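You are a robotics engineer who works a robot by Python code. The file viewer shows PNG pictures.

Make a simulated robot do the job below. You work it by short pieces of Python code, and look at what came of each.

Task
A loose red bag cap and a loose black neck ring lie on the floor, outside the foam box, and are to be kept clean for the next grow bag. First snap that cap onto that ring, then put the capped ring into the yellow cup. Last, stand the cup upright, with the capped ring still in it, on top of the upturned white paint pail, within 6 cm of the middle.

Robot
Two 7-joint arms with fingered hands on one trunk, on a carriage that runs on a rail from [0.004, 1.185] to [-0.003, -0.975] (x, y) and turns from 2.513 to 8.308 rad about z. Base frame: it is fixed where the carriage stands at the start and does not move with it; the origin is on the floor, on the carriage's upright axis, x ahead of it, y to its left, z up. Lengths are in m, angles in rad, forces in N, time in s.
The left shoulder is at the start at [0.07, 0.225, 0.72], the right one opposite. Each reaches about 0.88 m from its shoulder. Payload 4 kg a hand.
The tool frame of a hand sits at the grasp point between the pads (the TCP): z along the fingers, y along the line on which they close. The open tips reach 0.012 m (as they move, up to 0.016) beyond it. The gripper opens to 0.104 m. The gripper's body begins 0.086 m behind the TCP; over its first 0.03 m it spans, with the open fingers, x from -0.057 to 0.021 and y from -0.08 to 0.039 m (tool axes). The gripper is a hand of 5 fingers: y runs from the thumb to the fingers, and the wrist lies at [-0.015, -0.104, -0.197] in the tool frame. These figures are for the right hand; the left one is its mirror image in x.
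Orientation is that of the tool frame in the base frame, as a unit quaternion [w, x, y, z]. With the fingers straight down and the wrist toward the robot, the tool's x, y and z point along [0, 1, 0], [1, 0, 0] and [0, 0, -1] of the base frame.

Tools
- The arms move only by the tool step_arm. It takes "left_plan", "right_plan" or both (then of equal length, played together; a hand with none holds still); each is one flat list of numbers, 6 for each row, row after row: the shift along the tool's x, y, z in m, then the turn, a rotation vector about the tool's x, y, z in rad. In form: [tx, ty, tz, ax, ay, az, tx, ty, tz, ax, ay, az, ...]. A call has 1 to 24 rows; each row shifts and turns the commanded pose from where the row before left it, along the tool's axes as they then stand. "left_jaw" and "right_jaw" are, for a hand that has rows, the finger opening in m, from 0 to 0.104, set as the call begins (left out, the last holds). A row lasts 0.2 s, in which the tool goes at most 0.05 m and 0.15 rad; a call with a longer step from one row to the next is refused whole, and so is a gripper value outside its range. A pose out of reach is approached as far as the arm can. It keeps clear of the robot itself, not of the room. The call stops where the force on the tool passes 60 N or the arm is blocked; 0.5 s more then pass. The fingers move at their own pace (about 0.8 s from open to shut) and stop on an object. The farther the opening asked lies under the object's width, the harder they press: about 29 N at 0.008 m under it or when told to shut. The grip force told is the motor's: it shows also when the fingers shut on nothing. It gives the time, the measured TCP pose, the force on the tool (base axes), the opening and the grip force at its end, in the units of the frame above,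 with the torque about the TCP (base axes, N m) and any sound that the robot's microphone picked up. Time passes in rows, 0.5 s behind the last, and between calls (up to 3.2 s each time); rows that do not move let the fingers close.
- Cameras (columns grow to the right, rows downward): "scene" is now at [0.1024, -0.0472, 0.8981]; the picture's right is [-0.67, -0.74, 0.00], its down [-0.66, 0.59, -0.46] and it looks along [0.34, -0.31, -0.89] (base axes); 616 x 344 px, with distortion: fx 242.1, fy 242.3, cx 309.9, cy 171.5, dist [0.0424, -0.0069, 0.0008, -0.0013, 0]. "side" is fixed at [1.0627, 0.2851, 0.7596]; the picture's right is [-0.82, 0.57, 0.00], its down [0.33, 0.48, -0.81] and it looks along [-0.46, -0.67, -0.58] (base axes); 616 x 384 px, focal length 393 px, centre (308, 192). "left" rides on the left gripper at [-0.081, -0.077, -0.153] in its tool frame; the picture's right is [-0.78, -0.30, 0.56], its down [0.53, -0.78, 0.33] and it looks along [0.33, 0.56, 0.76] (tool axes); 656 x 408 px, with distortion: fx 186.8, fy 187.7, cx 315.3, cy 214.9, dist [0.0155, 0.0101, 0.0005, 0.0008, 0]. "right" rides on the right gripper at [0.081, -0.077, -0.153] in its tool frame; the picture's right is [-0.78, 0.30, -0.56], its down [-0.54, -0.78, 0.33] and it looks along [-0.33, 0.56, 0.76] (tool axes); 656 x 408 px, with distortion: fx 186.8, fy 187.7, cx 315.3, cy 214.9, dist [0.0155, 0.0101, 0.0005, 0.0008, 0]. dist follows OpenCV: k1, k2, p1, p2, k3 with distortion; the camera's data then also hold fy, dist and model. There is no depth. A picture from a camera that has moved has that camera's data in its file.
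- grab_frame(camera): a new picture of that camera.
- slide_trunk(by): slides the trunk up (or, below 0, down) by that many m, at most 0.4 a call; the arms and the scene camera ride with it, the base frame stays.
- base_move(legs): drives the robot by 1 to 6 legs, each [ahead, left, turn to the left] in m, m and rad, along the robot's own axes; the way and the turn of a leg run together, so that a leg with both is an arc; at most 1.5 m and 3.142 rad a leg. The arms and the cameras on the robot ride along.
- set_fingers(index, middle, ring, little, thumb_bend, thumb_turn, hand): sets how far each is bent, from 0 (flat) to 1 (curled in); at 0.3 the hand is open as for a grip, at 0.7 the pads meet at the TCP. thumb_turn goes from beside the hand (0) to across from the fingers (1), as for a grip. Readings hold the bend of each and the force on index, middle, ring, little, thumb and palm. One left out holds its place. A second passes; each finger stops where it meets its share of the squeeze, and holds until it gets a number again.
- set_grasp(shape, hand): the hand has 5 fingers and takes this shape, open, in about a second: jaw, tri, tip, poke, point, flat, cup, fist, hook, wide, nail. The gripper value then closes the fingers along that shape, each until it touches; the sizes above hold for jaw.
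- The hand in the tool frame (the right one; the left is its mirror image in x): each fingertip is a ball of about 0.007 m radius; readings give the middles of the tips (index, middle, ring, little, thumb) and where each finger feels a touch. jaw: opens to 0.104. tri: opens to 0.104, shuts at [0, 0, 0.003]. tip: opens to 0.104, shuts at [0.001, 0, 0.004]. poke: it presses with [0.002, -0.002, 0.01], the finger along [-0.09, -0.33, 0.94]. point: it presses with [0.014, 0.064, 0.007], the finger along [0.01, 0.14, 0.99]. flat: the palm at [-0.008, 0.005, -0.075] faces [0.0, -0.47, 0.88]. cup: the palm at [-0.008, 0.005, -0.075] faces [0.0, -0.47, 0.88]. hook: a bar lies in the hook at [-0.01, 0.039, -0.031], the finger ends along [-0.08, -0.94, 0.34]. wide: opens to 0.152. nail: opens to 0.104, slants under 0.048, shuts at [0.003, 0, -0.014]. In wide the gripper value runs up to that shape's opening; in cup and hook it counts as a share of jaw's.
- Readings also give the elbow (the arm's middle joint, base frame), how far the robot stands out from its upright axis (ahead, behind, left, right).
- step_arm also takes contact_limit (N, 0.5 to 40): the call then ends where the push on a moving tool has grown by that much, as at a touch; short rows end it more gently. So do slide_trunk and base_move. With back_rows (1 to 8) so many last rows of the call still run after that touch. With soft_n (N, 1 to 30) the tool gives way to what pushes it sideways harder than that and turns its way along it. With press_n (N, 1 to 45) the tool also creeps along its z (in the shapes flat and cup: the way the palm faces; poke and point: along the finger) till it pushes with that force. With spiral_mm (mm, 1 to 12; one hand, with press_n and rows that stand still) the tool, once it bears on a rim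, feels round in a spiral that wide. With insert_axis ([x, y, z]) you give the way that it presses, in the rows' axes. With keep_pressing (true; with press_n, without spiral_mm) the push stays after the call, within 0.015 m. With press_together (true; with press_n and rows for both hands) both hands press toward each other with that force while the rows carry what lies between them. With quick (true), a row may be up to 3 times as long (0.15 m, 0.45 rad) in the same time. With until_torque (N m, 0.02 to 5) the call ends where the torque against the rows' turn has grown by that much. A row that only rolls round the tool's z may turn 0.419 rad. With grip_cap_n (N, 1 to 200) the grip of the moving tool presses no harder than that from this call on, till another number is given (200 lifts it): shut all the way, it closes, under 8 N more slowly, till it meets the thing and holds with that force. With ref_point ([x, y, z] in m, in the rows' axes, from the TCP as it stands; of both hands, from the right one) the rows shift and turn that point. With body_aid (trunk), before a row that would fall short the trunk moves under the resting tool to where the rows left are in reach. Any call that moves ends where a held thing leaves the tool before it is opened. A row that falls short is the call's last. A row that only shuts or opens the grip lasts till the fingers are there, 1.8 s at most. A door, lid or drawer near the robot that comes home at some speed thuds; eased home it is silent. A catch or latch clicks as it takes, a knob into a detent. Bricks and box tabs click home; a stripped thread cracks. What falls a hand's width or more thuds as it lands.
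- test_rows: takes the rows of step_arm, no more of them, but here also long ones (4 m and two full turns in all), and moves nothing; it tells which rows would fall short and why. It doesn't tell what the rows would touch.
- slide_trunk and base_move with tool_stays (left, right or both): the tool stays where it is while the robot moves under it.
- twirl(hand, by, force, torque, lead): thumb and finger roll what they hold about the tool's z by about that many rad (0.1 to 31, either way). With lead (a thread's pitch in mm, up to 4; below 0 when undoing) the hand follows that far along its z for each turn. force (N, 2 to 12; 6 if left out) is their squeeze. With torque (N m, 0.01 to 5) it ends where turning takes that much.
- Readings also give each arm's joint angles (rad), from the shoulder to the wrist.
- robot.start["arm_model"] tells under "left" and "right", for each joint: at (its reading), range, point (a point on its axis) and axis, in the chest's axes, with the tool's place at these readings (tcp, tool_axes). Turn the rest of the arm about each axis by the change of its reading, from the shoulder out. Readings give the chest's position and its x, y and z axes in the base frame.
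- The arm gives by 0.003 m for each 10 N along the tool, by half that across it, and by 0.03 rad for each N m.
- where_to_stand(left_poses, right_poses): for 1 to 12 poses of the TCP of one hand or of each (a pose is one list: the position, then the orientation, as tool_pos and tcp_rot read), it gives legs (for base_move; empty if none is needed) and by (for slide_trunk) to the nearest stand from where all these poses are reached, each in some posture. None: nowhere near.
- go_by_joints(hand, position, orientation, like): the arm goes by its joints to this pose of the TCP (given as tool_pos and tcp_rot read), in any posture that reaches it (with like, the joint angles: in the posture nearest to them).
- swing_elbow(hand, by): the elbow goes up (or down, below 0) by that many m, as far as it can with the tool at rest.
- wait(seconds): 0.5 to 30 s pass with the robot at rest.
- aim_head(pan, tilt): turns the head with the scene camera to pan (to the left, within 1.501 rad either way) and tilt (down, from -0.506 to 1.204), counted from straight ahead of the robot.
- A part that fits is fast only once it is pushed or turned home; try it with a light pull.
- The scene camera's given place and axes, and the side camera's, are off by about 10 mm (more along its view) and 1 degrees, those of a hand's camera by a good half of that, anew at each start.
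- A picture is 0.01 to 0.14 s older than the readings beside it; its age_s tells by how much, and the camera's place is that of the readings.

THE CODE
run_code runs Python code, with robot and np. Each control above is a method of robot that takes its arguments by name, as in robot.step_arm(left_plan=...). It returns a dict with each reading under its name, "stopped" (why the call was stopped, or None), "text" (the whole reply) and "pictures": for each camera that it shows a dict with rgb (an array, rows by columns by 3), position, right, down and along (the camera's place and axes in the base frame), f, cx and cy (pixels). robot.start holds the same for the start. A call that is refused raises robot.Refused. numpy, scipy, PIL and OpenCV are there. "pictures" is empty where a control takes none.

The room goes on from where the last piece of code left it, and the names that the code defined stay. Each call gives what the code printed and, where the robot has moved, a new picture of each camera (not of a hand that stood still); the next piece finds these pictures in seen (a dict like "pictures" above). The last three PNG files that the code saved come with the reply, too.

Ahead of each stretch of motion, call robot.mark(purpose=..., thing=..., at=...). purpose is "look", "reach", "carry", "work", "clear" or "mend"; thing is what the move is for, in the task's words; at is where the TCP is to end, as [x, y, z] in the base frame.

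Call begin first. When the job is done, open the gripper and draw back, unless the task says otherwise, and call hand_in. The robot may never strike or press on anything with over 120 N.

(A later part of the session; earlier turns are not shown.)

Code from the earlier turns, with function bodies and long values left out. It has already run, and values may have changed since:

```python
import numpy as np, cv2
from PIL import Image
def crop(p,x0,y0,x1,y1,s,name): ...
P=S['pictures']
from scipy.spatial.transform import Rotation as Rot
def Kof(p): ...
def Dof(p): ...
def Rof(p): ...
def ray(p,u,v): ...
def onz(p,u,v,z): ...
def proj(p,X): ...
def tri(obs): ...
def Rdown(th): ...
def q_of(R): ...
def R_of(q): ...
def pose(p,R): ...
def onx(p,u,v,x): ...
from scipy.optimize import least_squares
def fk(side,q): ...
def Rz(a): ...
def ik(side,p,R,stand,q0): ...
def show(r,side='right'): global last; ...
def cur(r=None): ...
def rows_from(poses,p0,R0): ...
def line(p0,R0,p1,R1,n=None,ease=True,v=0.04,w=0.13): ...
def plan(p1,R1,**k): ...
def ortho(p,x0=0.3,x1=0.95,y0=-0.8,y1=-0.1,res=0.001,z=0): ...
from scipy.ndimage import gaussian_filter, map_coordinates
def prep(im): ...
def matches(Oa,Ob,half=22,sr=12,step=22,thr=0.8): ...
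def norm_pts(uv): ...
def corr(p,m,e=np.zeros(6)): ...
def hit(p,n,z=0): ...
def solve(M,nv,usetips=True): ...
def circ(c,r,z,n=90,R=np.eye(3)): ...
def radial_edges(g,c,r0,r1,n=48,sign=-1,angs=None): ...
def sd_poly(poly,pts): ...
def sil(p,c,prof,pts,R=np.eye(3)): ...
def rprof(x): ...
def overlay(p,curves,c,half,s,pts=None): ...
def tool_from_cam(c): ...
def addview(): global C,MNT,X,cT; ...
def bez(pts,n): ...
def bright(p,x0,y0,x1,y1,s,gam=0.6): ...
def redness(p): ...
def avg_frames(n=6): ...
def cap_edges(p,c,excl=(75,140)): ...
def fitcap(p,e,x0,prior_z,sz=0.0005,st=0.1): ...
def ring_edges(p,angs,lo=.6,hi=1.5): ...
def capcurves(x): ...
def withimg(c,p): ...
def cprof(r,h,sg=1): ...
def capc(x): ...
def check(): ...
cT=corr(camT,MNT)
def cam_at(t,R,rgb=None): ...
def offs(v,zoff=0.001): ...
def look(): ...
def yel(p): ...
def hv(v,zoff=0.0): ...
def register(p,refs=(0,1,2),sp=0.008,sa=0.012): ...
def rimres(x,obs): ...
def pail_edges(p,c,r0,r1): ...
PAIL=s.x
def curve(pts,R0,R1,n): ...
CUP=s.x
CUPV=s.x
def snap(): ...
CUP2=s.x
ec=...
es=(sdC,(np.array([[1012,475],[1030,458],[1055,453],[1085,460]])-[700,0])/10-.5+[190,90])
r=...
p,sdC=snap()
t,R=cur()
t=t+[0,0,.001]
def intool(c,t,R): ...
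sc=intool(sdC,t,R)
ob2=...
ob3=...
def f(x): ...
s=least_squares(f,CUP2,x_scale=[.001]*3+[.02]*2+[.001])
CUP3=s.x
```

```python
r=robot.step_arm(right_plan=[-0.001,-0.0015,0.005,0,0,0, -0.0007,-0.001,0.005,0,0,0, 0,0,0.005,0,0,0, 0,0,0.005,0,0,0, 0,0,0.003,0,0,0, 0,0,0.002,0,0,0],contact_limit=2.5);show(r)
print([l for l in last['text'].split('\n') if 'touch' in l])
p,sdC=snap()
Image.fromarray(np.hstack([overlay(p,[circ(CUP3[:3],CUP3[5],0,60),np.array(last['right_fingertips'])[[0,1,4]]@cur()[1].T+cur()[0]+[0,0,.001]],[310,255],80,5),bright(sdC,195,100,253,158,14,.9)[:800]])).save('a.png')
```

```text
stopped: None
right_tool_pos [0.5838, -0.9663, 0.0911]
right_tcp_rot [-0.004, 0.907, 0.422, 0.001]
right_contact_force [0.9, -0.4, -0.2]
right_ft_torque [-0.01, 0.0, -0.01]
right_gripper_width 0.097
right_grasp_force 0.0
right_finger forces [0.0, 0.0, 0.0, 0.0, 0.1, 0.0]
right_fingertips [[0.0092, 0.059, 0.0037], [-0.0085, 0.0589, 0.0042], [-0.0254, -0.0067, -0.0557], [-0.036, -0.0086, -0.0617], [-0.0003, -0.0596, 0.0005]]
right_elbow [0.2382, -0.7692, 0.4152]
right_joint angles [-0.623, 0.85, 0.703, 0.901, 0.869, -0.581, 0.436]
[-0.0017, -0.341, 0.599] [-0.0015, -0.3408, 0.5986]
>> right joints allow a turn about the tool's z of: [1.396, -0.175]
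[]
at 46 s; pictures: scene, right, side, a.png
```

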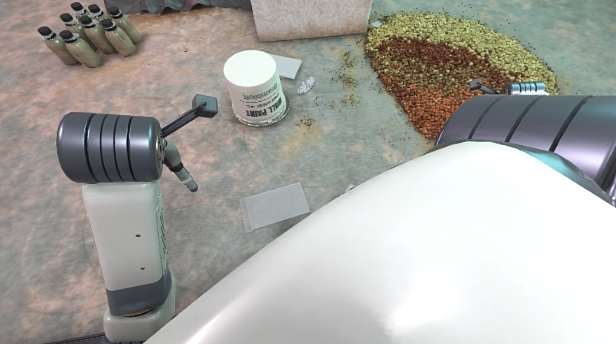

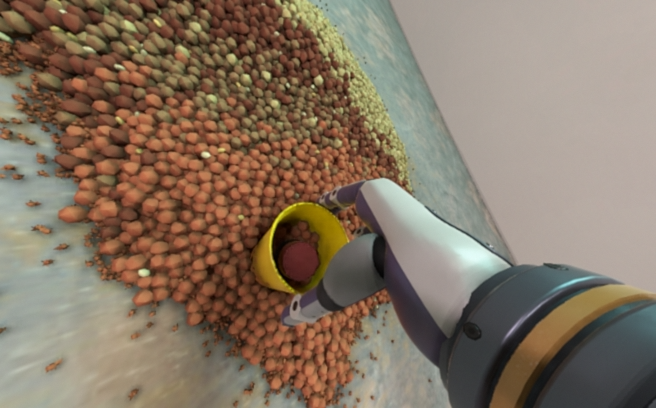

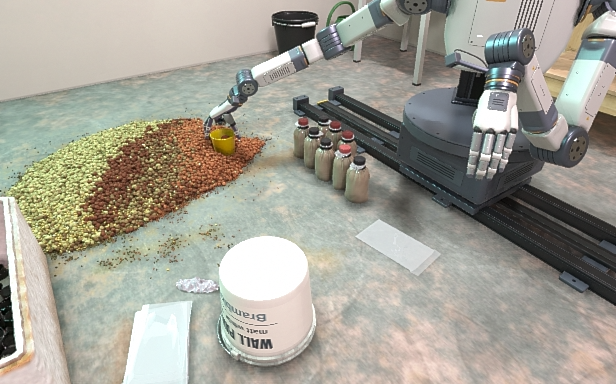

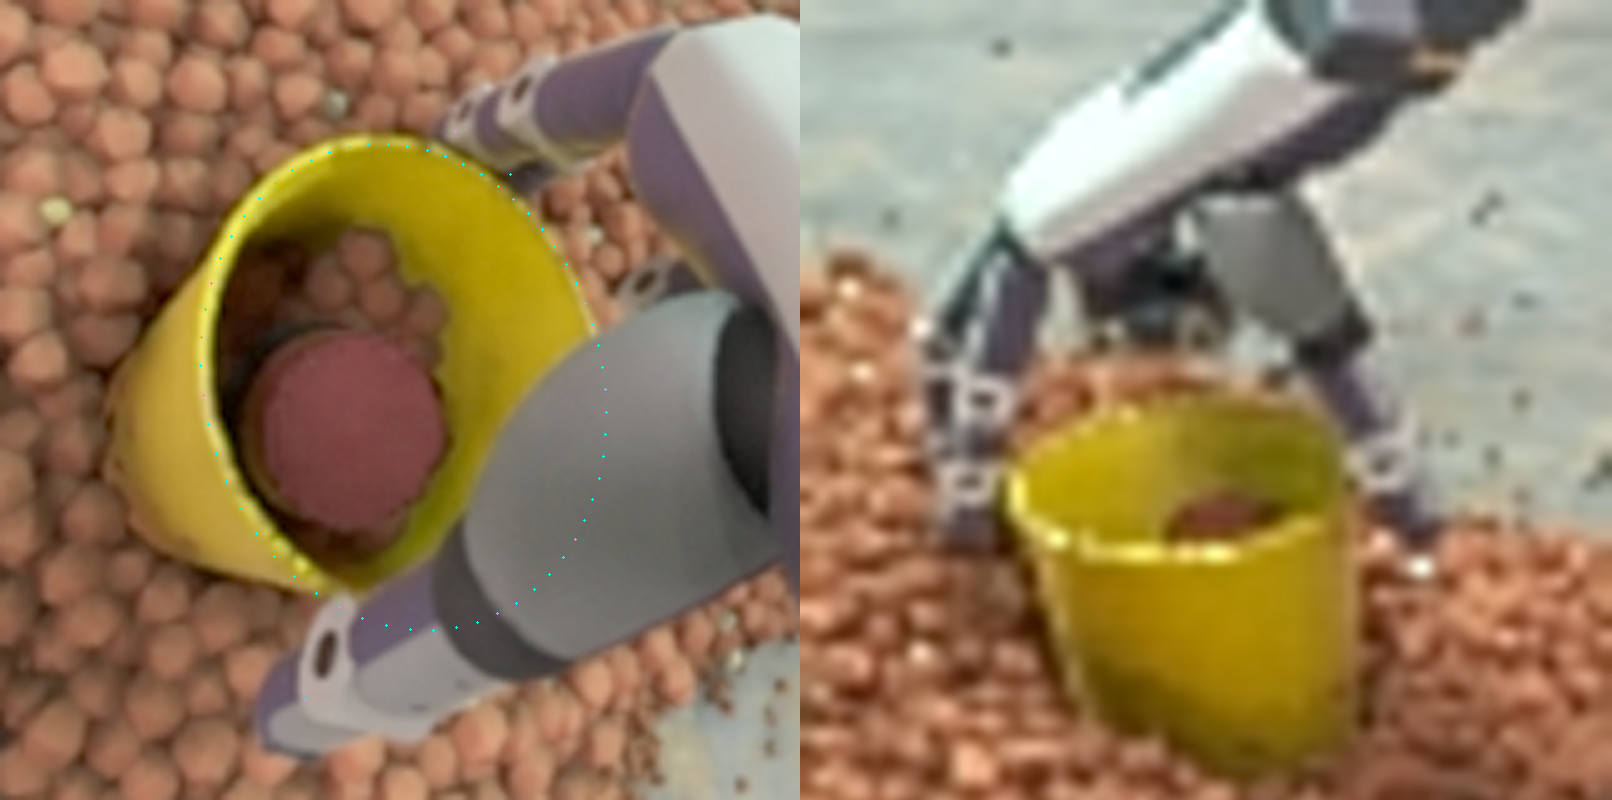

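```python
r=robot.step_arm(right_plan=[0]*6,right_jaw=0.068,grip_cap_n=10);show(r)
print([l for l in last['text'].split('\n') if 'touch' in l])
p,sdC=snap()
Image.fromarray(np.hstack([overlay(p,[circ(CUP3[:3],CUP3[5],0,60)],[310,255],80,5),bright(sdC,195,100,253,158,14,.9)[:800]])).save('a.png')
```

```text
stopped: None
right_tool_pos [0.5838, -0.9664, 0.0913]
right_tcp_rot [-0.003, 0.907, 0.421, 0.001]
right_contact_force [-1.3, 0.5, -0.5]
right_ft_torque [0.02, 0.01, -0.04]
right_gripper_width 0.0818
right_grasp_force 9.6
right_finger forces [6.7, 2.5, 0.0, 0.1, 10.1, 0.0]
right_fingertips [[0.009, 0.0482, 0.0038], [-0.0084, 0.0457, 0.0038], [-0.0246, -0.0069, -0.0611], [-0.0352, -0.0084, -0.067], [-0.0001, -0.0475, 0.0036]]
right_elbow [0.2382, -0.7692, 0.4152]
right_joint angles [-0.623, 0.85, 0.705, 0.901, 0.867, -0.581, 0.438]
[-0.0017, -0.341, 0.599] [-0.0015, -0.3408, 0.5986]
>> right joints allow a turn about the tool's z of: [1.396, -0.175]
['right_touch: [[0.0106, 0.0439, -0.0123], [-0.0066, 0.0405, 0.0047], -, -, [0.0001, -0.0415, -0.0067]]']
at 52 s; pictures: scene, right, side, a.png
```

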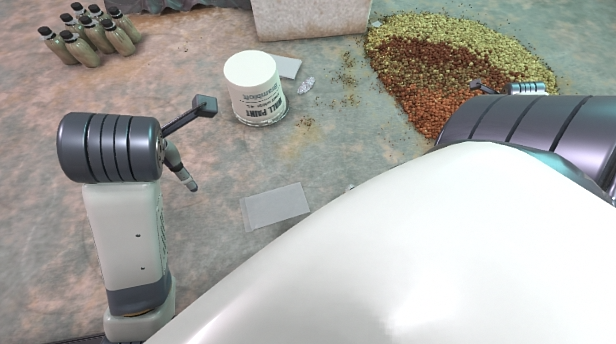

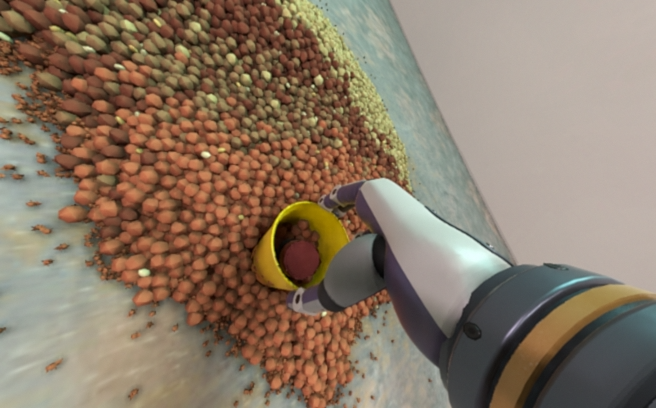

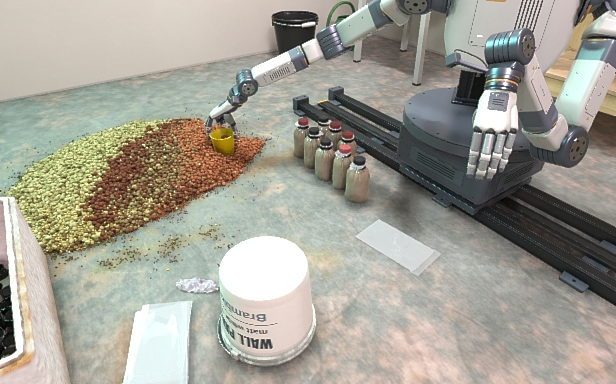

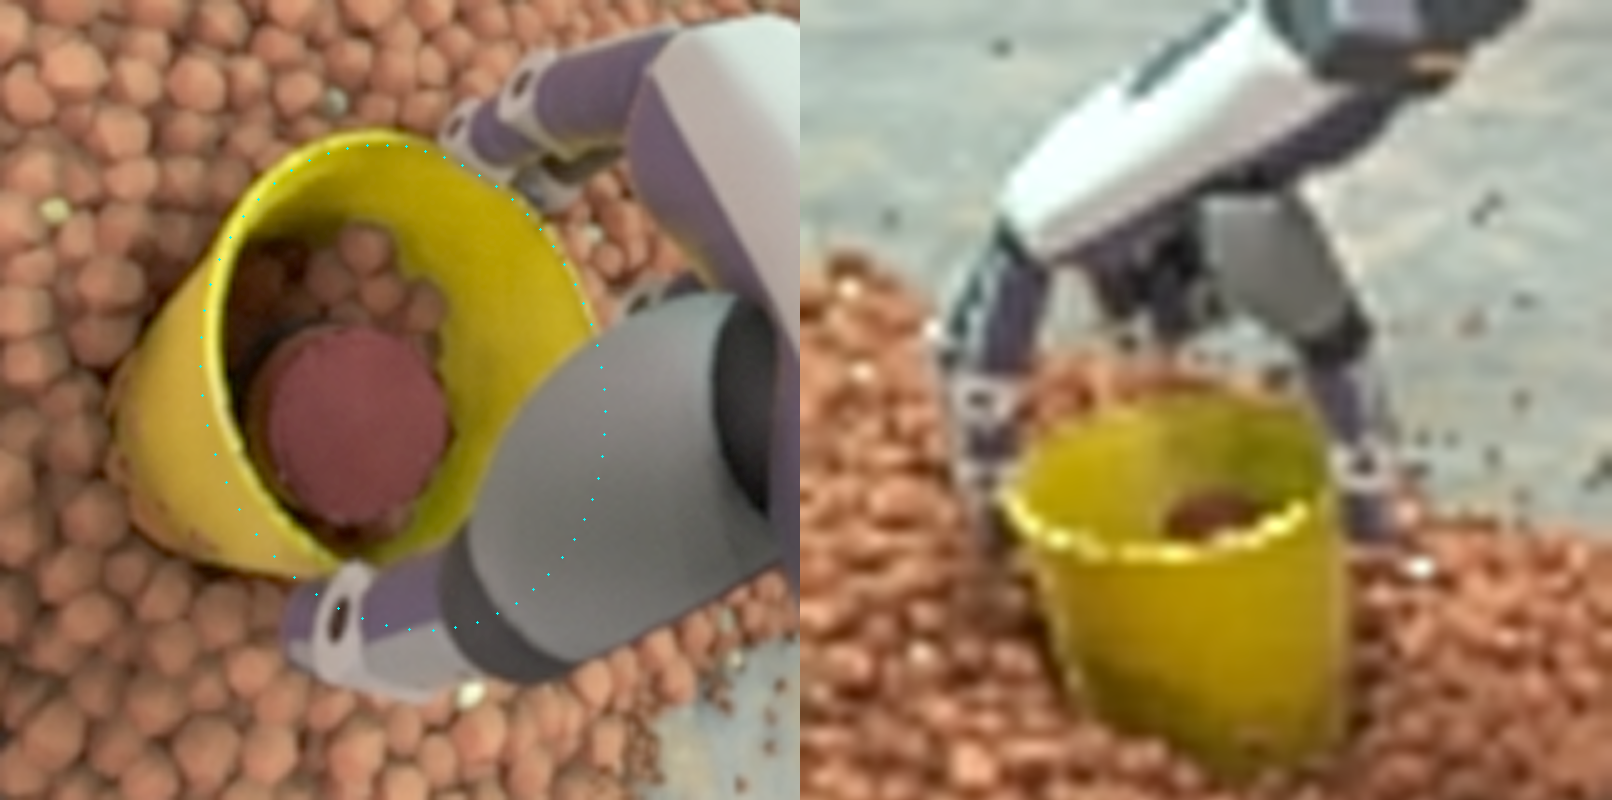

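```python
robot.mark(purpose='carry',thing='yellow cup',at=[0.823,-0.225,0.28])
r=robot.step_arm(right_plan=sum([[0,0,-d,0,0,0] for d in (.003,.005,.007,.008,.009,.01,.01,.01,.01,.009,.007)],[]));show(r)
print([l for l in last['text'].split('\n') if 'touch' in l])
p,sdC=snap()
Image.fromarray(np.hstack([bright(p,230,175,390,335,5,.7),bright(sdC,190,85,270,165,10,.9)])).save('a.png')
```

```text
stopped: None
right_tool_pos [0.5839, -0.9655, 0.1799]
right_tcp_rot [-0.003, 0.907, 0.421, 0.001]
right_contact_force [0.3, 0.1, -1.3]
right_ft_torque [-0.03, -0.01, 0.05]
right_gripper_width 0.0819
right_grasp_force 10.4
right_finger forces [6.5, 2.7, 0.0, 0.0, 9.3, 0.1]
right_fingertips [[0.008, 0.0475, 0.0037], [-0.0088, 0.0454, 0.0032], [-0.0252, -0.0049, -0.0654], [-0.0369, -0.0052, -0.0705], [-0.0001, -0.0475, 0.0036]]
right_elbow [0.2083, -0.7932, 0.4558]
right_joint angles [-0.873, 0.857, 0.934, 1.176, 0.873, -0.766, 0.543]
[-0.0017, -0.341, 0.599] [-0.0015, -0.3408, 0.5985]
>> right joints allow a turn about the tool's z of: [1.745, -1.047]
['right_touch: [[0.0102, 0.0445, -0.0125], [-0.0067, 0.0415, 0.0038], -, -, [-0.0001, -0.0419, -0.0068]]']
at 57 s; pictures: scene, right, side, a.png
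```

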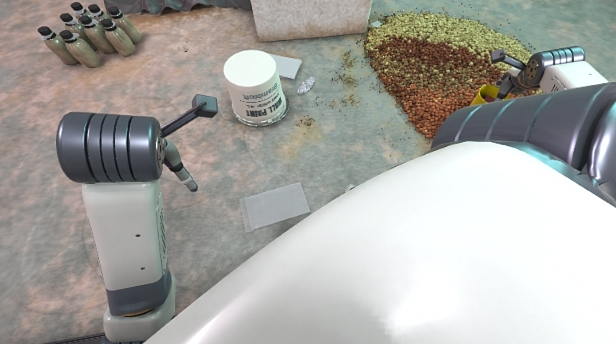

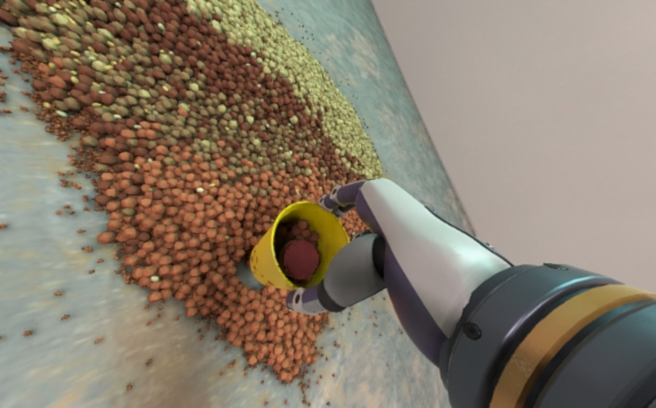

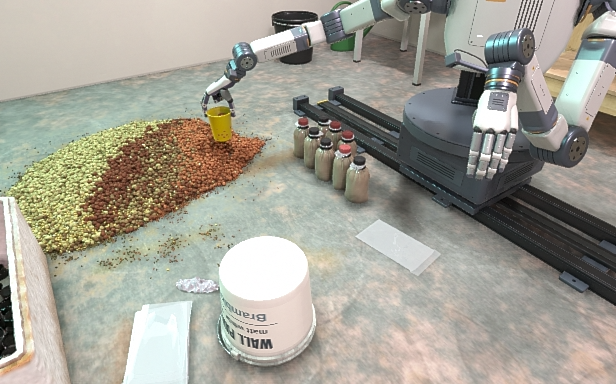

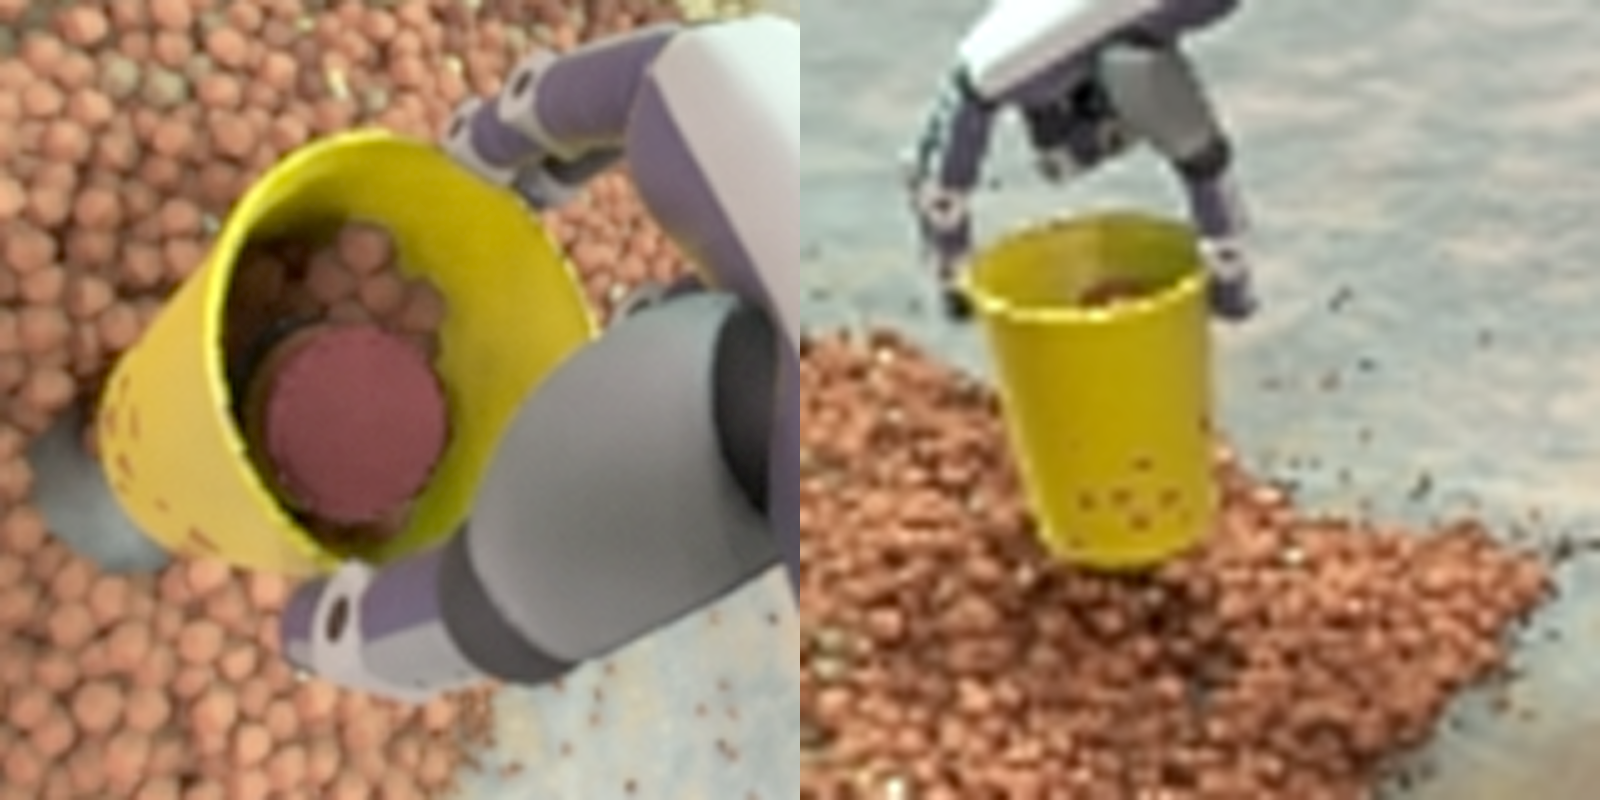

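```python
t,R=cur();t=t+[0,0,.001];sc=intool(sdC,t,R)
rimH=np.array([[385,135],[345,133],[300,152],[260,185],[228,235],[215,300],[222,380],[245,450],[280,510],[330,558],[440,152],[525,205],[565,265],[592,320]])/5-.5+[230,175]
rimS=(np.array([[965,285],[985,308],[1030,318],[1100,318],[1150,305],[1185,287],[1203,262],[1180,225],[1120,215],[1060,220],[1010,238]])-[800,0])/10-.5+[190,85]
silH=np.array([[190,280],[150,335],[110,385],[98,430],[108,480],[140,525],[185,555],[240,568]])/5-.5+[230,175]
silS=(np.array([[990,360],[1008,440],[1030,515],[1050,555],[1090,570],[1140,570],[1190,548],[1215,510],[1213,440],[1210,360]])-[800,0])/10-.5+[190,85]
def cupres(x,hs,ss,sc):
    Rr=Rot.from_rotvec([x[3],x[4],0]).as_matrix();prof=[(x[5]-.0005,0),(x[6],x[7])]
    return np.r_[sd_poly(proj(cT,circ(x[:3],x[5],0,R=Rr)),hs[0]),sil(cT,x[:3],prof,hs[1],R=Rr),sd_poly(proj(sc,circ(x[:3]+x[8:11],x[5],0,R=Rr)),ss[0])*1.5,sil(sc,x[:3]+x[8:11],prof,ss[1],R=Rr)*1.5,x[8:11]/.004,(x[7]-.1)/.01]
s=least_squares(cupres,[0,0.003,-.008,.01,.01,.045,.032,.1,0,0,0],args=((rimH,silH),(rimS,silS),sc),x_scale=[.001]*3+[.02]*2+[.001]*6);CH=s.x;print(CH,np.std(s.fun))
Rr=Rot.from_rotvec([CH[3],CH[4],0]).as_matrix()
Image.fromarray(np.hstack([overlay(withimg(cT,p),[circ(CH[:3],CH[5],0,60,Rr),circ(CH[:3],CH[6],CH[7],60,Rr)],[305,250],65,6),overlay(sc,[circ(CH[:3]+CH[8:],CH[5],0,40,Rr),circ(CH[:3]+CH[8:],CH[6],CH[7],40,Rr)],[220,122],30,13)])).save('a.png')
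print('bottom centre in tool',CH[:3]+Rr@[0,0,CH[7]])
```

```text
[ 0.0048  0.0019 -0.0097  0.0222 -0.0183  0.0428  0.0323  0.1026  0.0016
  0.0014  0.0033] 0.46708619370263654
bottom centre in tool [ 0.0029 -0.0003  0.0929]
at 57 s; pictures: a.png
```

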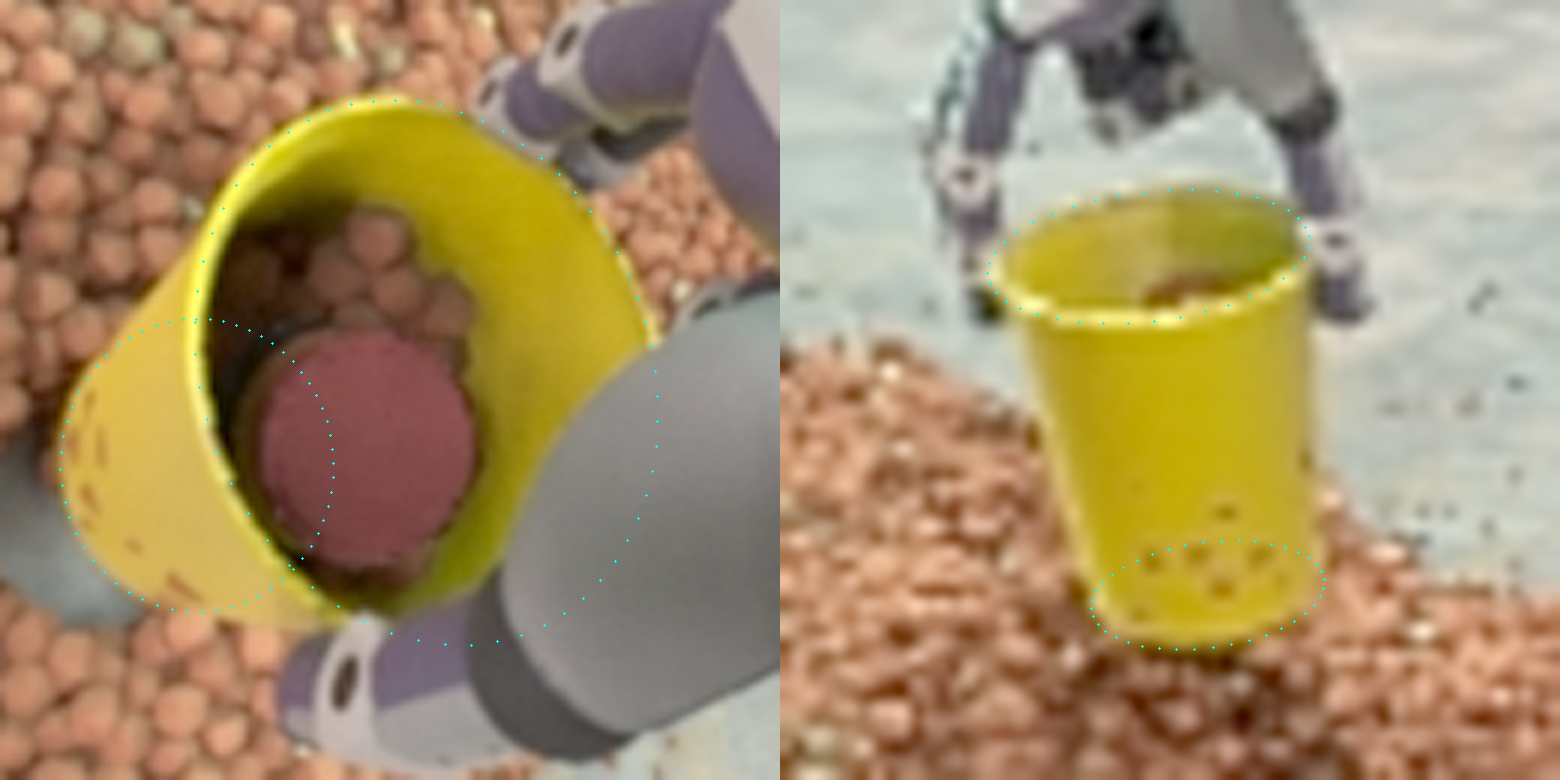

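```python
TH3=0.2
Rg=Rdown(TH3)@Rot.from_rotvec([-0.02,0.01,0]).as_matrix()
bc=np.array([0.003,0,0.092])
goal=np.array([PAIL[0],PAIL[1],PAIL[2]+0.025])-Rg@bc
t0,R0=cur()
ps=curve([t0,t0+[0.0,0.12,0.17],goal+[-0.10,-0.17,0.08],goal],R0,Rg,24)
pl=rows_from(ps,t0,R0);print(np.linalg.norm(np.array(pl).reshape(-1,6)[:,:3],axis=1));print(np.array([q for q,_ in ps]))
print(robot.test_rows(right_plan=pl)['text'])
print(ik('right',goal-[0,0,.025],Rg,(-0.341,0.599,0.599),np.array(last['right_joint angles'])))
```

```text
[0.0147 0.0182 0.0217 0.0253 0.029  0.0327 0.0364 0.0398 0.0429 0.0455
 0.0474 0.0486 0.0489 0.0485 0.0472 0.0451 0.0424 0.0391 0.0354 0.0315
 0.0274 0.0232 0.0192 0.0152]
[[ 0.5841 -0.9566  0.1916]
 [ 0.585  -0.9444  0.2051]
 [ 0.5867 -0.9287  0.2199]
 [ 0.5896 -0.909   0.2355]
 [ 0.5938 -0.8852  0.2513]
 [ 0.5996 -0.857   0.267 ]
 [ 0.6069 -0.8247  0.282 ]
 [ 0.6158 -0.7886  0.296 ]
 [ 0.6262 -0.7489  0.3087]
 [ 0.6381 -0.7065  0.3198]
 [ 0.6513 -0.6619  0.329 ]
 [ 0.6656 -0.6161  0.3363]
 [ 0.6807 -0.5698  0.3415]
 [ 0.6963 -0.5241  0.3448]
 [ 0.7121 -0.4797  0.346 ]
 [ 0.7279 -0.4374  0.3454]
 [ 0.7433 -0.398   0.3432]
 [ 0.7581 -0.3619  0.3395]
 [ 0.772  -0.3297  0.3347]
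 [ 0.7848 -0.3015  0.329 ]
 [ 0.7964 -0.2775  0.3229]
 [ 0.8066 -0.2576  0.3166]
 [ 0.8153 -0.2415  0.3106]
 [ 0.8223 -0.2292  0.3052]]
every row is in reach
right fingertips at the last pose, as now bent (base frame): [[0.867, -0.212, 0.301], [0.869, -0.229, 0.301], [0.82, -0.256, 0.369], [0.822, -0.268, 0.373], [0.776, -0.239, 0.3]]
(array([ 0.8378,  0.2787, -0.0812,  1.0491,  0.0574, -1.249 ,  0.3301]), 0.0, array([ 0.4484, -0.4187,  0.3948]), array([ 0.7194, -0.2673,  0.4752]), 0.591)
at 58 s; pictures: scene, side
```

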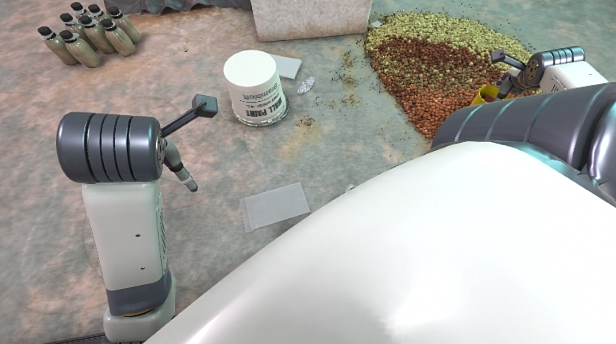

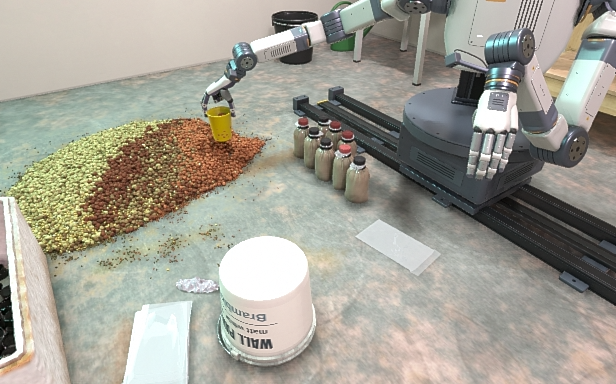

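```python
r=robot.step_arm(right_plan=pl);show(r)
print([l for l in last['text'].split('\n') if 'touch' in l])
p,sdC=snap()
t,R=cur();t=t+[0,0,.001]
cs=[circ(CH[:3],CH[5],0,40,Rr)@R.T+t,circ(CH[:3],CH[6],CH[7],40,Rr)@R.T+t,circ(PAIL[:3],PAIL[3],0,60),PAIL[None,:3]]
Image.fromarray(np.hstack([overlay(p,cs,[290,255],80,5),overlay(sdC,cs,[262,240],80,5)])).save('a.png')
```

```text
stopped: None
right_tool_pos [0.8223, -0.2289, 0.304]
right_tcp_rot [0.005, 0.632, 0.775, 0.011]
right_contact_force [0.3, -0.3, -0.9]
right_ft_torque [0.02, 0.04, 0.02]
right_gripper_width 0.0817
right_grasp_force 10.3
right_finger forces [6.6, 2.8, 0.0, 0.1, 9.0, 0.0]
right_fingertips [[0.0075, 0.0474, 0.0041], [-0.0088, 0.0454, 0.0032], [-0.0252, -0.0049, -0.0654], [-0.0369, -0.0052, -0.0705], [-0.0001, -0.0475, 0.0036]]
right_elbow [0.4811, -0.4768, 0.4366]
right_joint angles [0.946, 0.511, -0.543, 1.072, 0.401, -1.237, 0.579]
[-0.0017, -0.341, 0.599] [-0.0015, -0.3407, 0.599]
>> right joints allow a turn about the tool's z of: [1.047, -1.222]
['right_touch: [[0.0085, 0.0434, -0.0111], [-0.0075, 0.0411, 0.0042], -, -, [-0.0004, -0.0422, -0.0074]]']
at 65 s; pictures: scene, right, side, a.png
```

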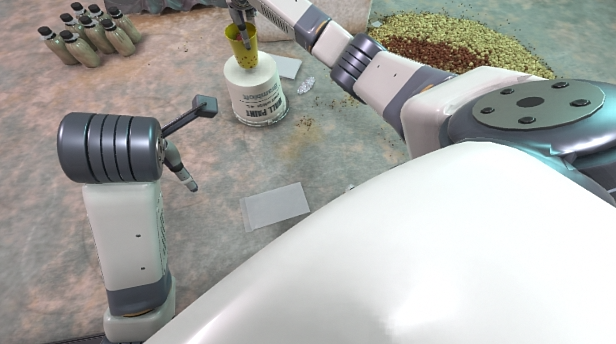

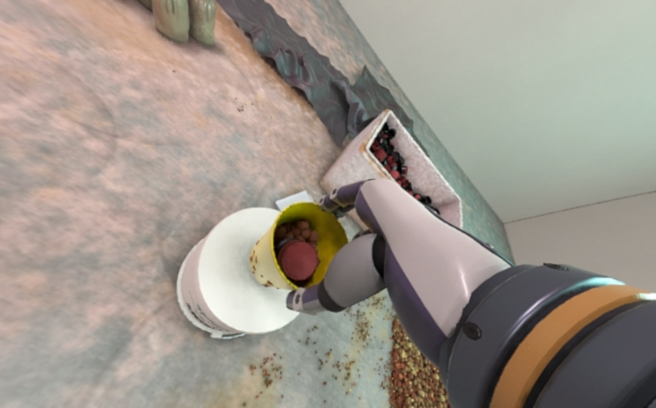

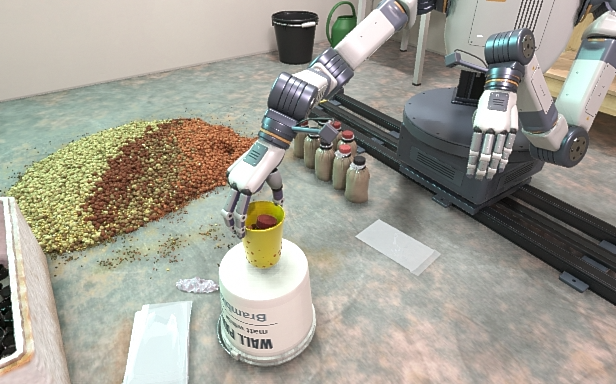

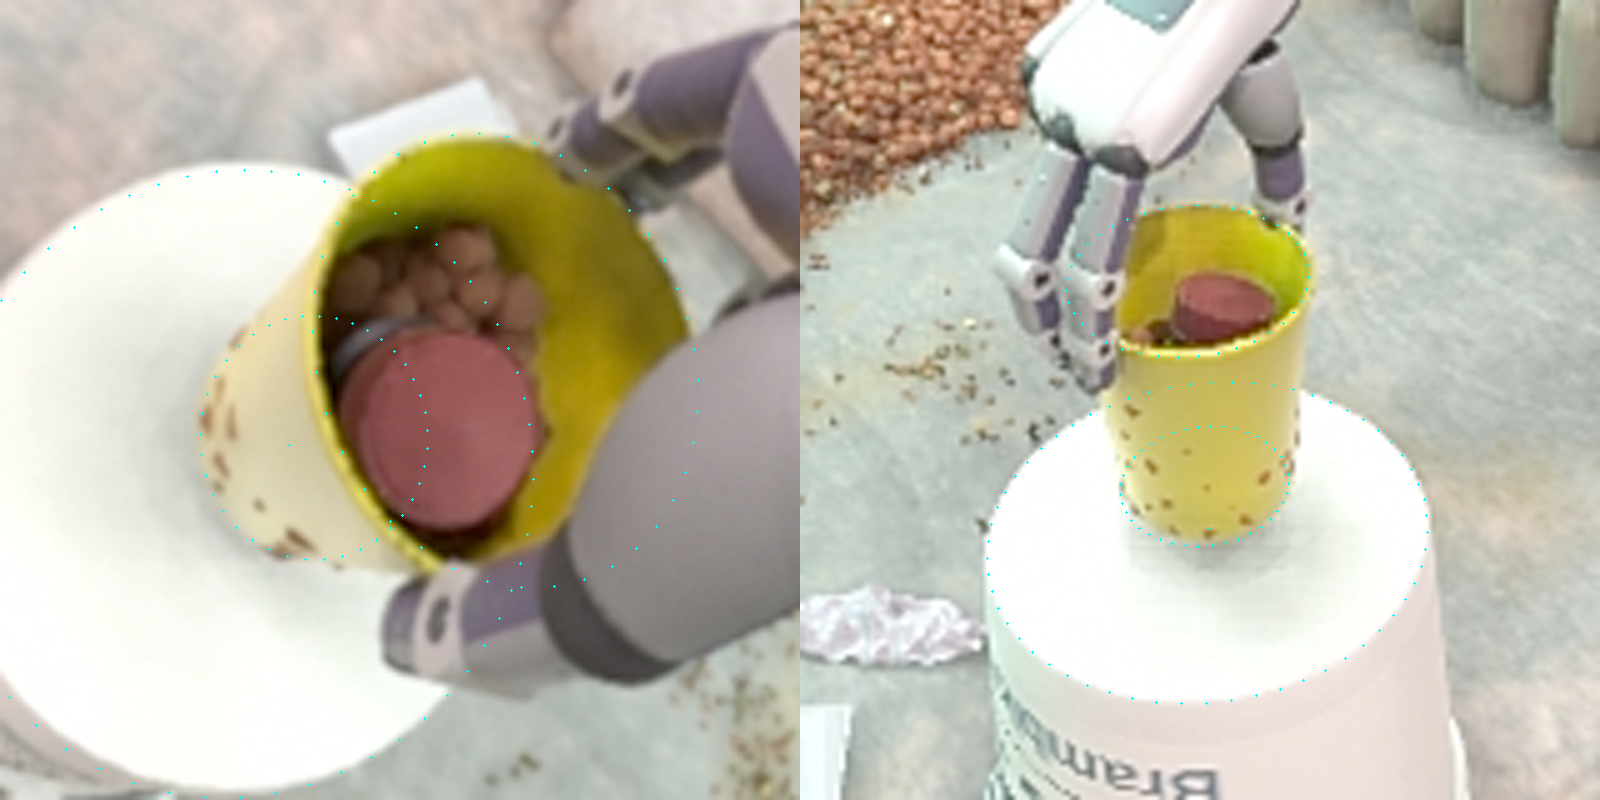

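```python
t0,R0=cur()
ps=[(t0-[0,0,d],R0) for d in (0.005,0.010,0.015,0.018,0.020,0.022,0.024,0.026,0.028,0.030,0.032)]
r=robot.step_arm(right_plan=rows_from(ps,t0,R0),contact_limit=2.5);show(r)
print([l for l in last['text'].split('\n') if 'touch' in l])
p,sdC=snap()
t,R=cur();t=t+[0,0,.001]
cs=[circ(CH[:3],CH[5],0,40,Rr)@R.T+t,circ(PAIL[:3],CH[6],0,40),circ(PAIL[:3],PAIL[3],0,60),PAIL[None,:3]]
Image.fromarray(np.hstack([overlay(p,cs,[290,255],80,5),overlay(sdC,cs,[262,240],80,5)])).save('a.png')
```

```text
stopped: stopped in row 9 (right hand): the force on the tool changed by as much as was asked; the commanded pose now lies on the row's line, as far along as the tool got
right_tool_pos [0.8226, -0.2301, 0.2817]
right_tcp_rot [0.006, 0.632, 0.775, 0.011]
right_contact_force [-0.1, 0.9, 0.7]
right_ft_torque [-0.03, 0.04, -0.02]
right_gripper_width 0.0791
right_grasp_force 9.6
right_finger forces [6.4, 3.0, 0.0, 0.0, 8.5, 0.0]
right_fingertips [[0.0075, 0.0474, 0.0041], [-0.0088, 0.0454, 0.0032], [-0.0252, -0.0049, -0.0654], [-0.0369, -0.0052, -0.0705], [-0.0001, -0.0475, 0.0036]]
right_elbow [0.4743, -0.4704, 0.4305]
right_joint angles [0.918, 0.501, -0.545, 1.044, 0.386, -1.187, 0.586]
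[-0.0017, -0.341, 0.599] [-0.0016, -0.3408, 0.599]
>> right joints allow a turn about the tool's z of: [1.047, -1.047]
>> stopped in row 9 (right hand): the force on the tool changed by as much as was asked; the commanded pose now lies on the row's line, as far along as the tool got
['right_touch: [[0.0089, 0.0439, -0.011], [-0.0058, 0.0407, 0.0028], -, -, [0.0001, -0.042, -0.0053]]']
at 71 s; pictures: scene, right, side, a.png
```

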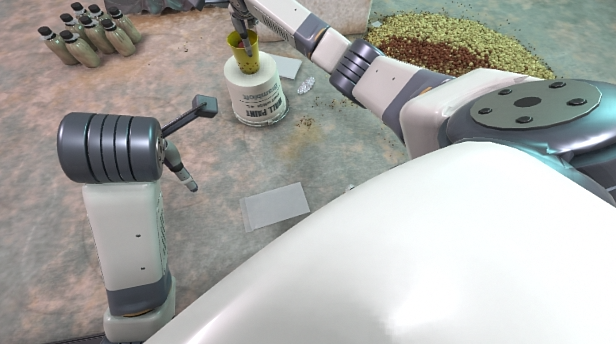

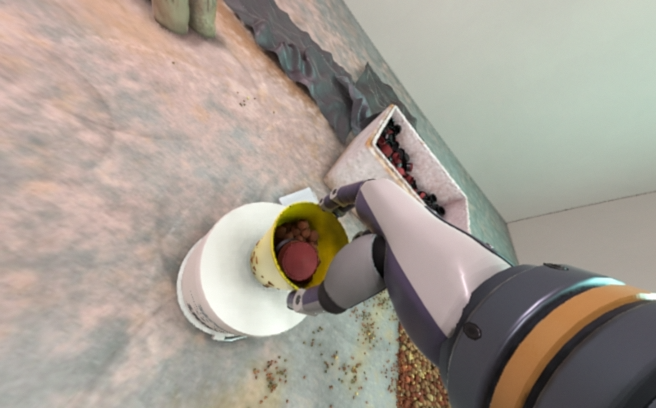

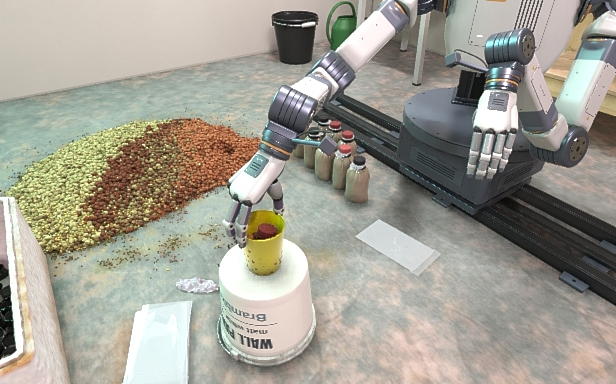

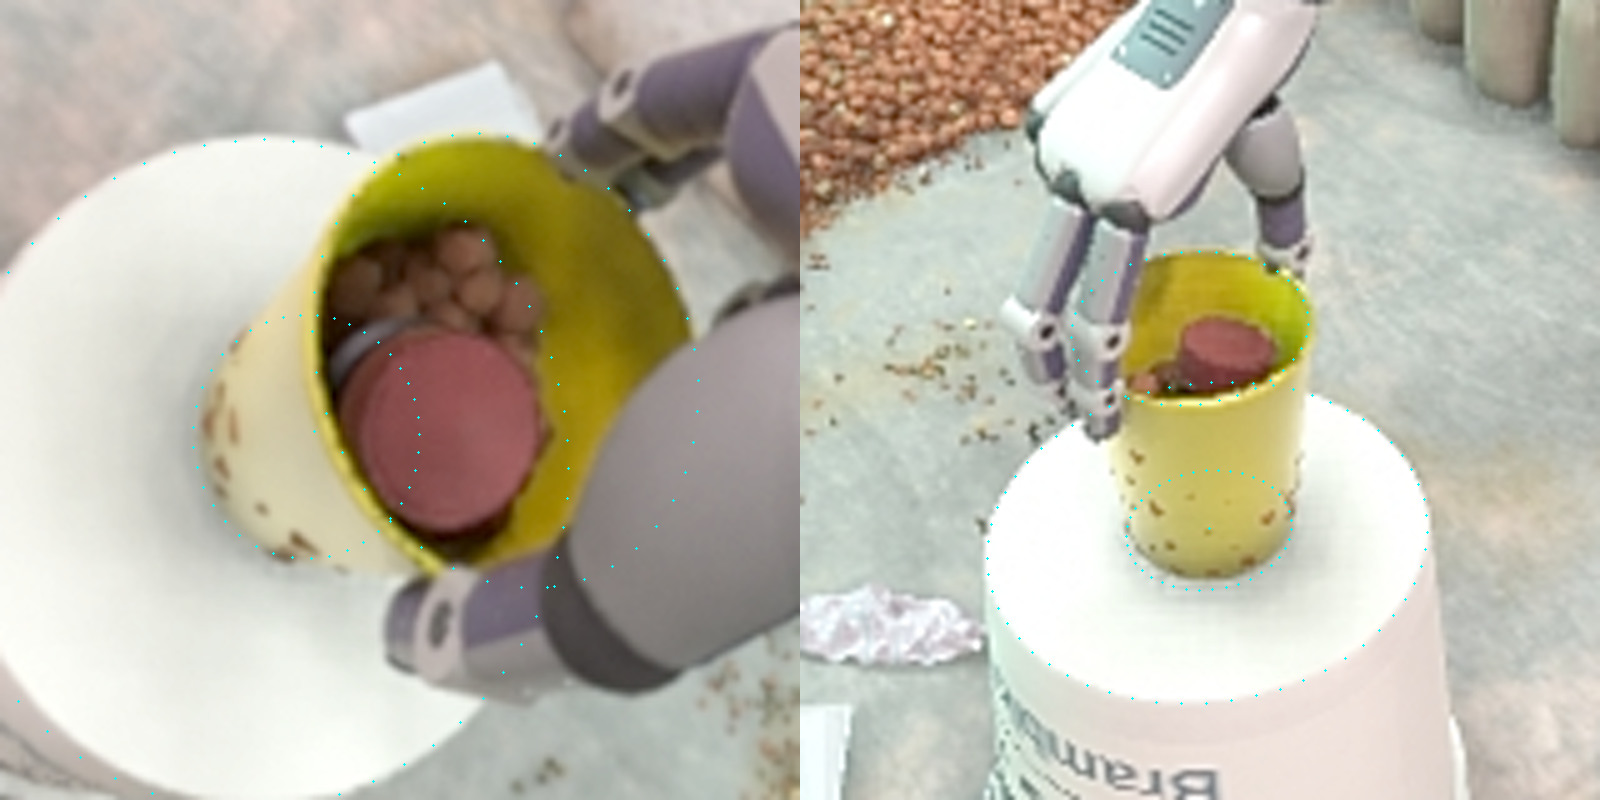

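```python
t0,R0=cur();goal=t0+[-0.13,-0.08,0.11]
robot.mark(purpose='clear',thing='yellow cup',at=[float(v) for v in goal])
ps=[(t0,R0),(t0,R0),(t0+[0,0,.006],R0),(t0+[0,0,.018],R0),(t0+[0,0,.036],R0)]+curve([t0+[0,0,.036],t0+[0,0,.095],goal+[.05,.03,0],goal],R0,R0,7)
r=robot.step_arm(right_plan=rows_from(ps,t0,R0),right_jaw=0.104);show(r)
p,sdC=snap()
cs=[circ(PAIL[:3],0.044,0.1,40),circ(PAIL[:3],CH[6],0,40),circ(PAIL[:3],PAIL[3],0,60)]
Image.fromarray(np.hstack([overlay(p,cs,proj(p,PAIL[:3]+[0,0,.05])[0],50,8),overlay(sdC,cs,[262,255],50,8)])).save('a.png')
```

```text
stopped: None
right_tool_pos [0.6918, -0.3107, 0.389]
right_tcp_rot [0.004, 0.633, 0.774, 0.012]
right_contact_force [-0.6, -0.2, -0.5]
right_ft_torque [0.03, -0.01, 0.0]
right_gripper_width 0.0967
right_grasp_force 0.2
right_finger forces [0.0, 0.0, 0.0, 0.0, 0.0, 0.0]
right_fingertips [[0.0088, 0.0593, 0.0029], [-0.0093, 0.0591, 0.0037], [-0.0251, -0.0076, -0.0573], [-0.0355, -0.0076, -0.0621], [0.0008, -0.0612, 0.0014]]
right_elbow [0.4583, -0.5928, 0.422]
right_joint angles [0.679, 0.81, -0.358, 1.855, 0.553, -1.663, 0.763]
[-0.0017, -0.341, 0.599] [-0.0015, -0.3399, 0.5988]
>> right joints allow a turn about the tool's z of: [2.269, -3.491]
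at 81 s; pictures: scene, right, side, a.png
```

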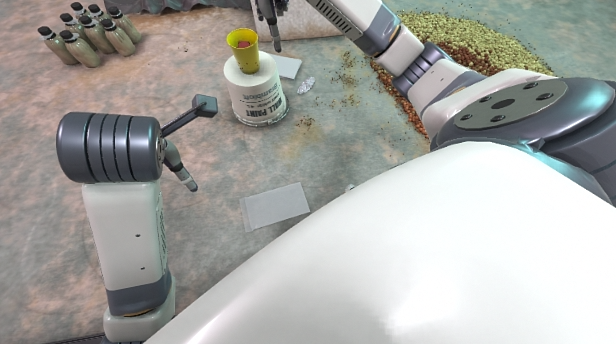

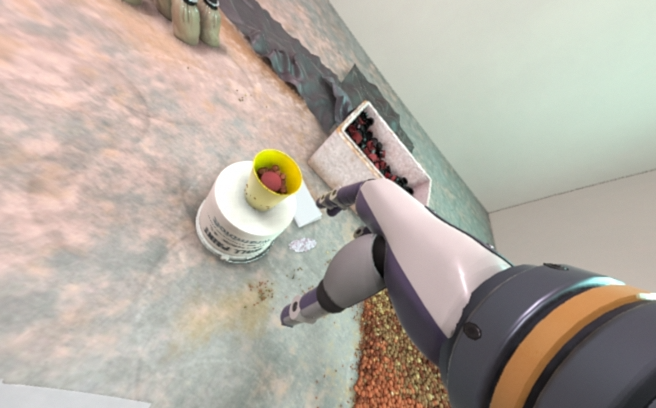

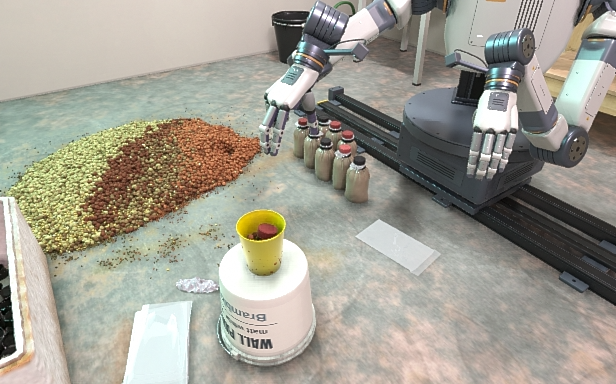

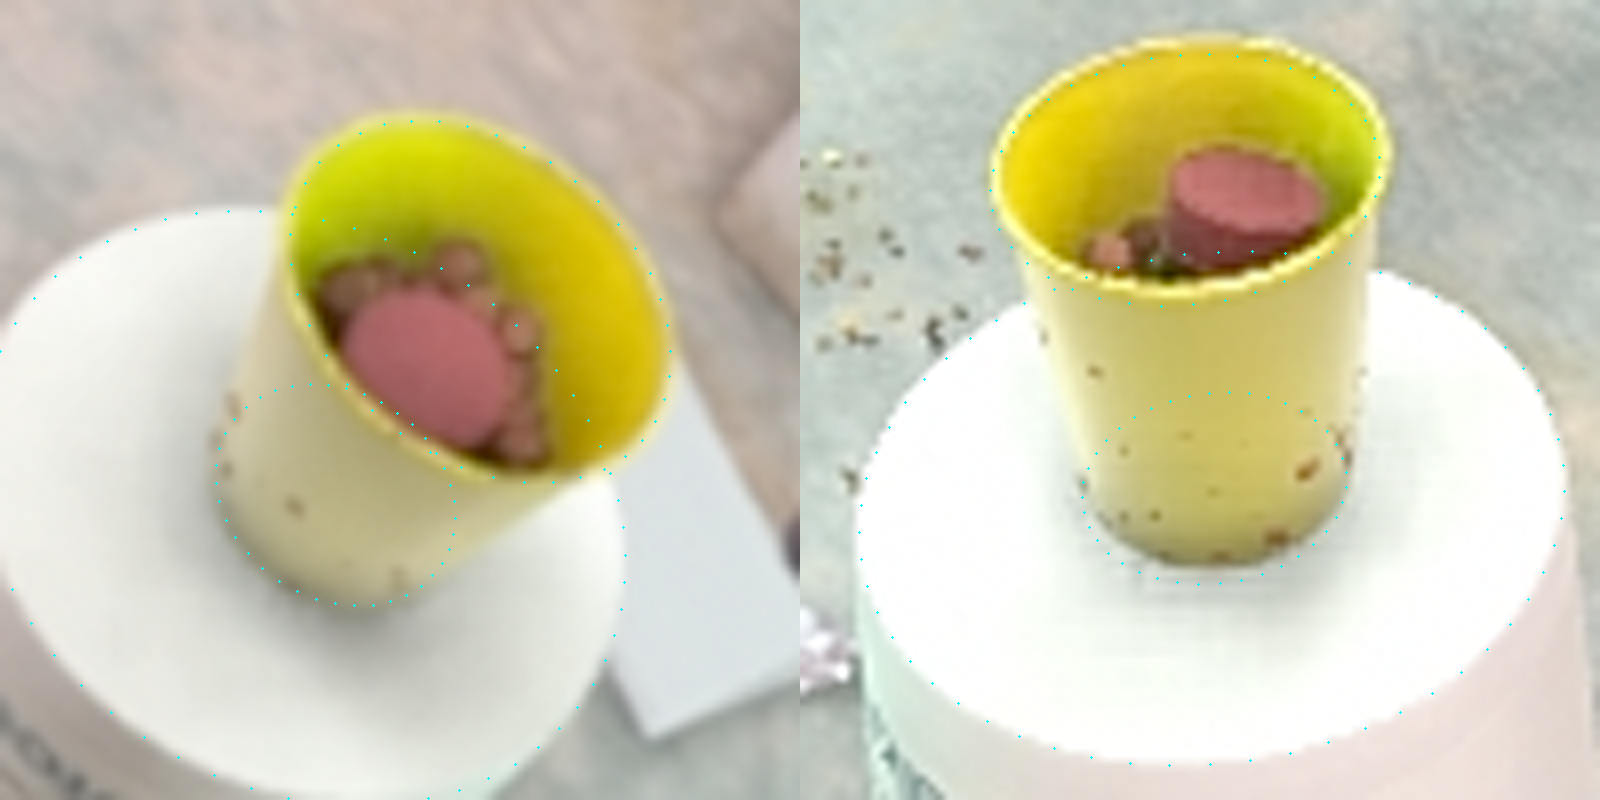

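```python
a=P['side']['rgb'].astype(float);b=seen['side']['rgb'].astype(float)
d=np.clip(abs(gaussian_filter(a,(1,1,0))-gaussian_filter(b,(1,1,0))*a.mean()/b.mean()).max(2)*4,0,255).astype('u1')
Image.fromarray(d).resize((1232,768)).save('a.png')
Image.fromarray(np.hstack([bright(P['side'],280,105,385,210,6,1),bright(seen['side'],280,105,385,210,6,1)])).save('b.png')
```

```text
at 81 s; pictures: a.png, b.png
```

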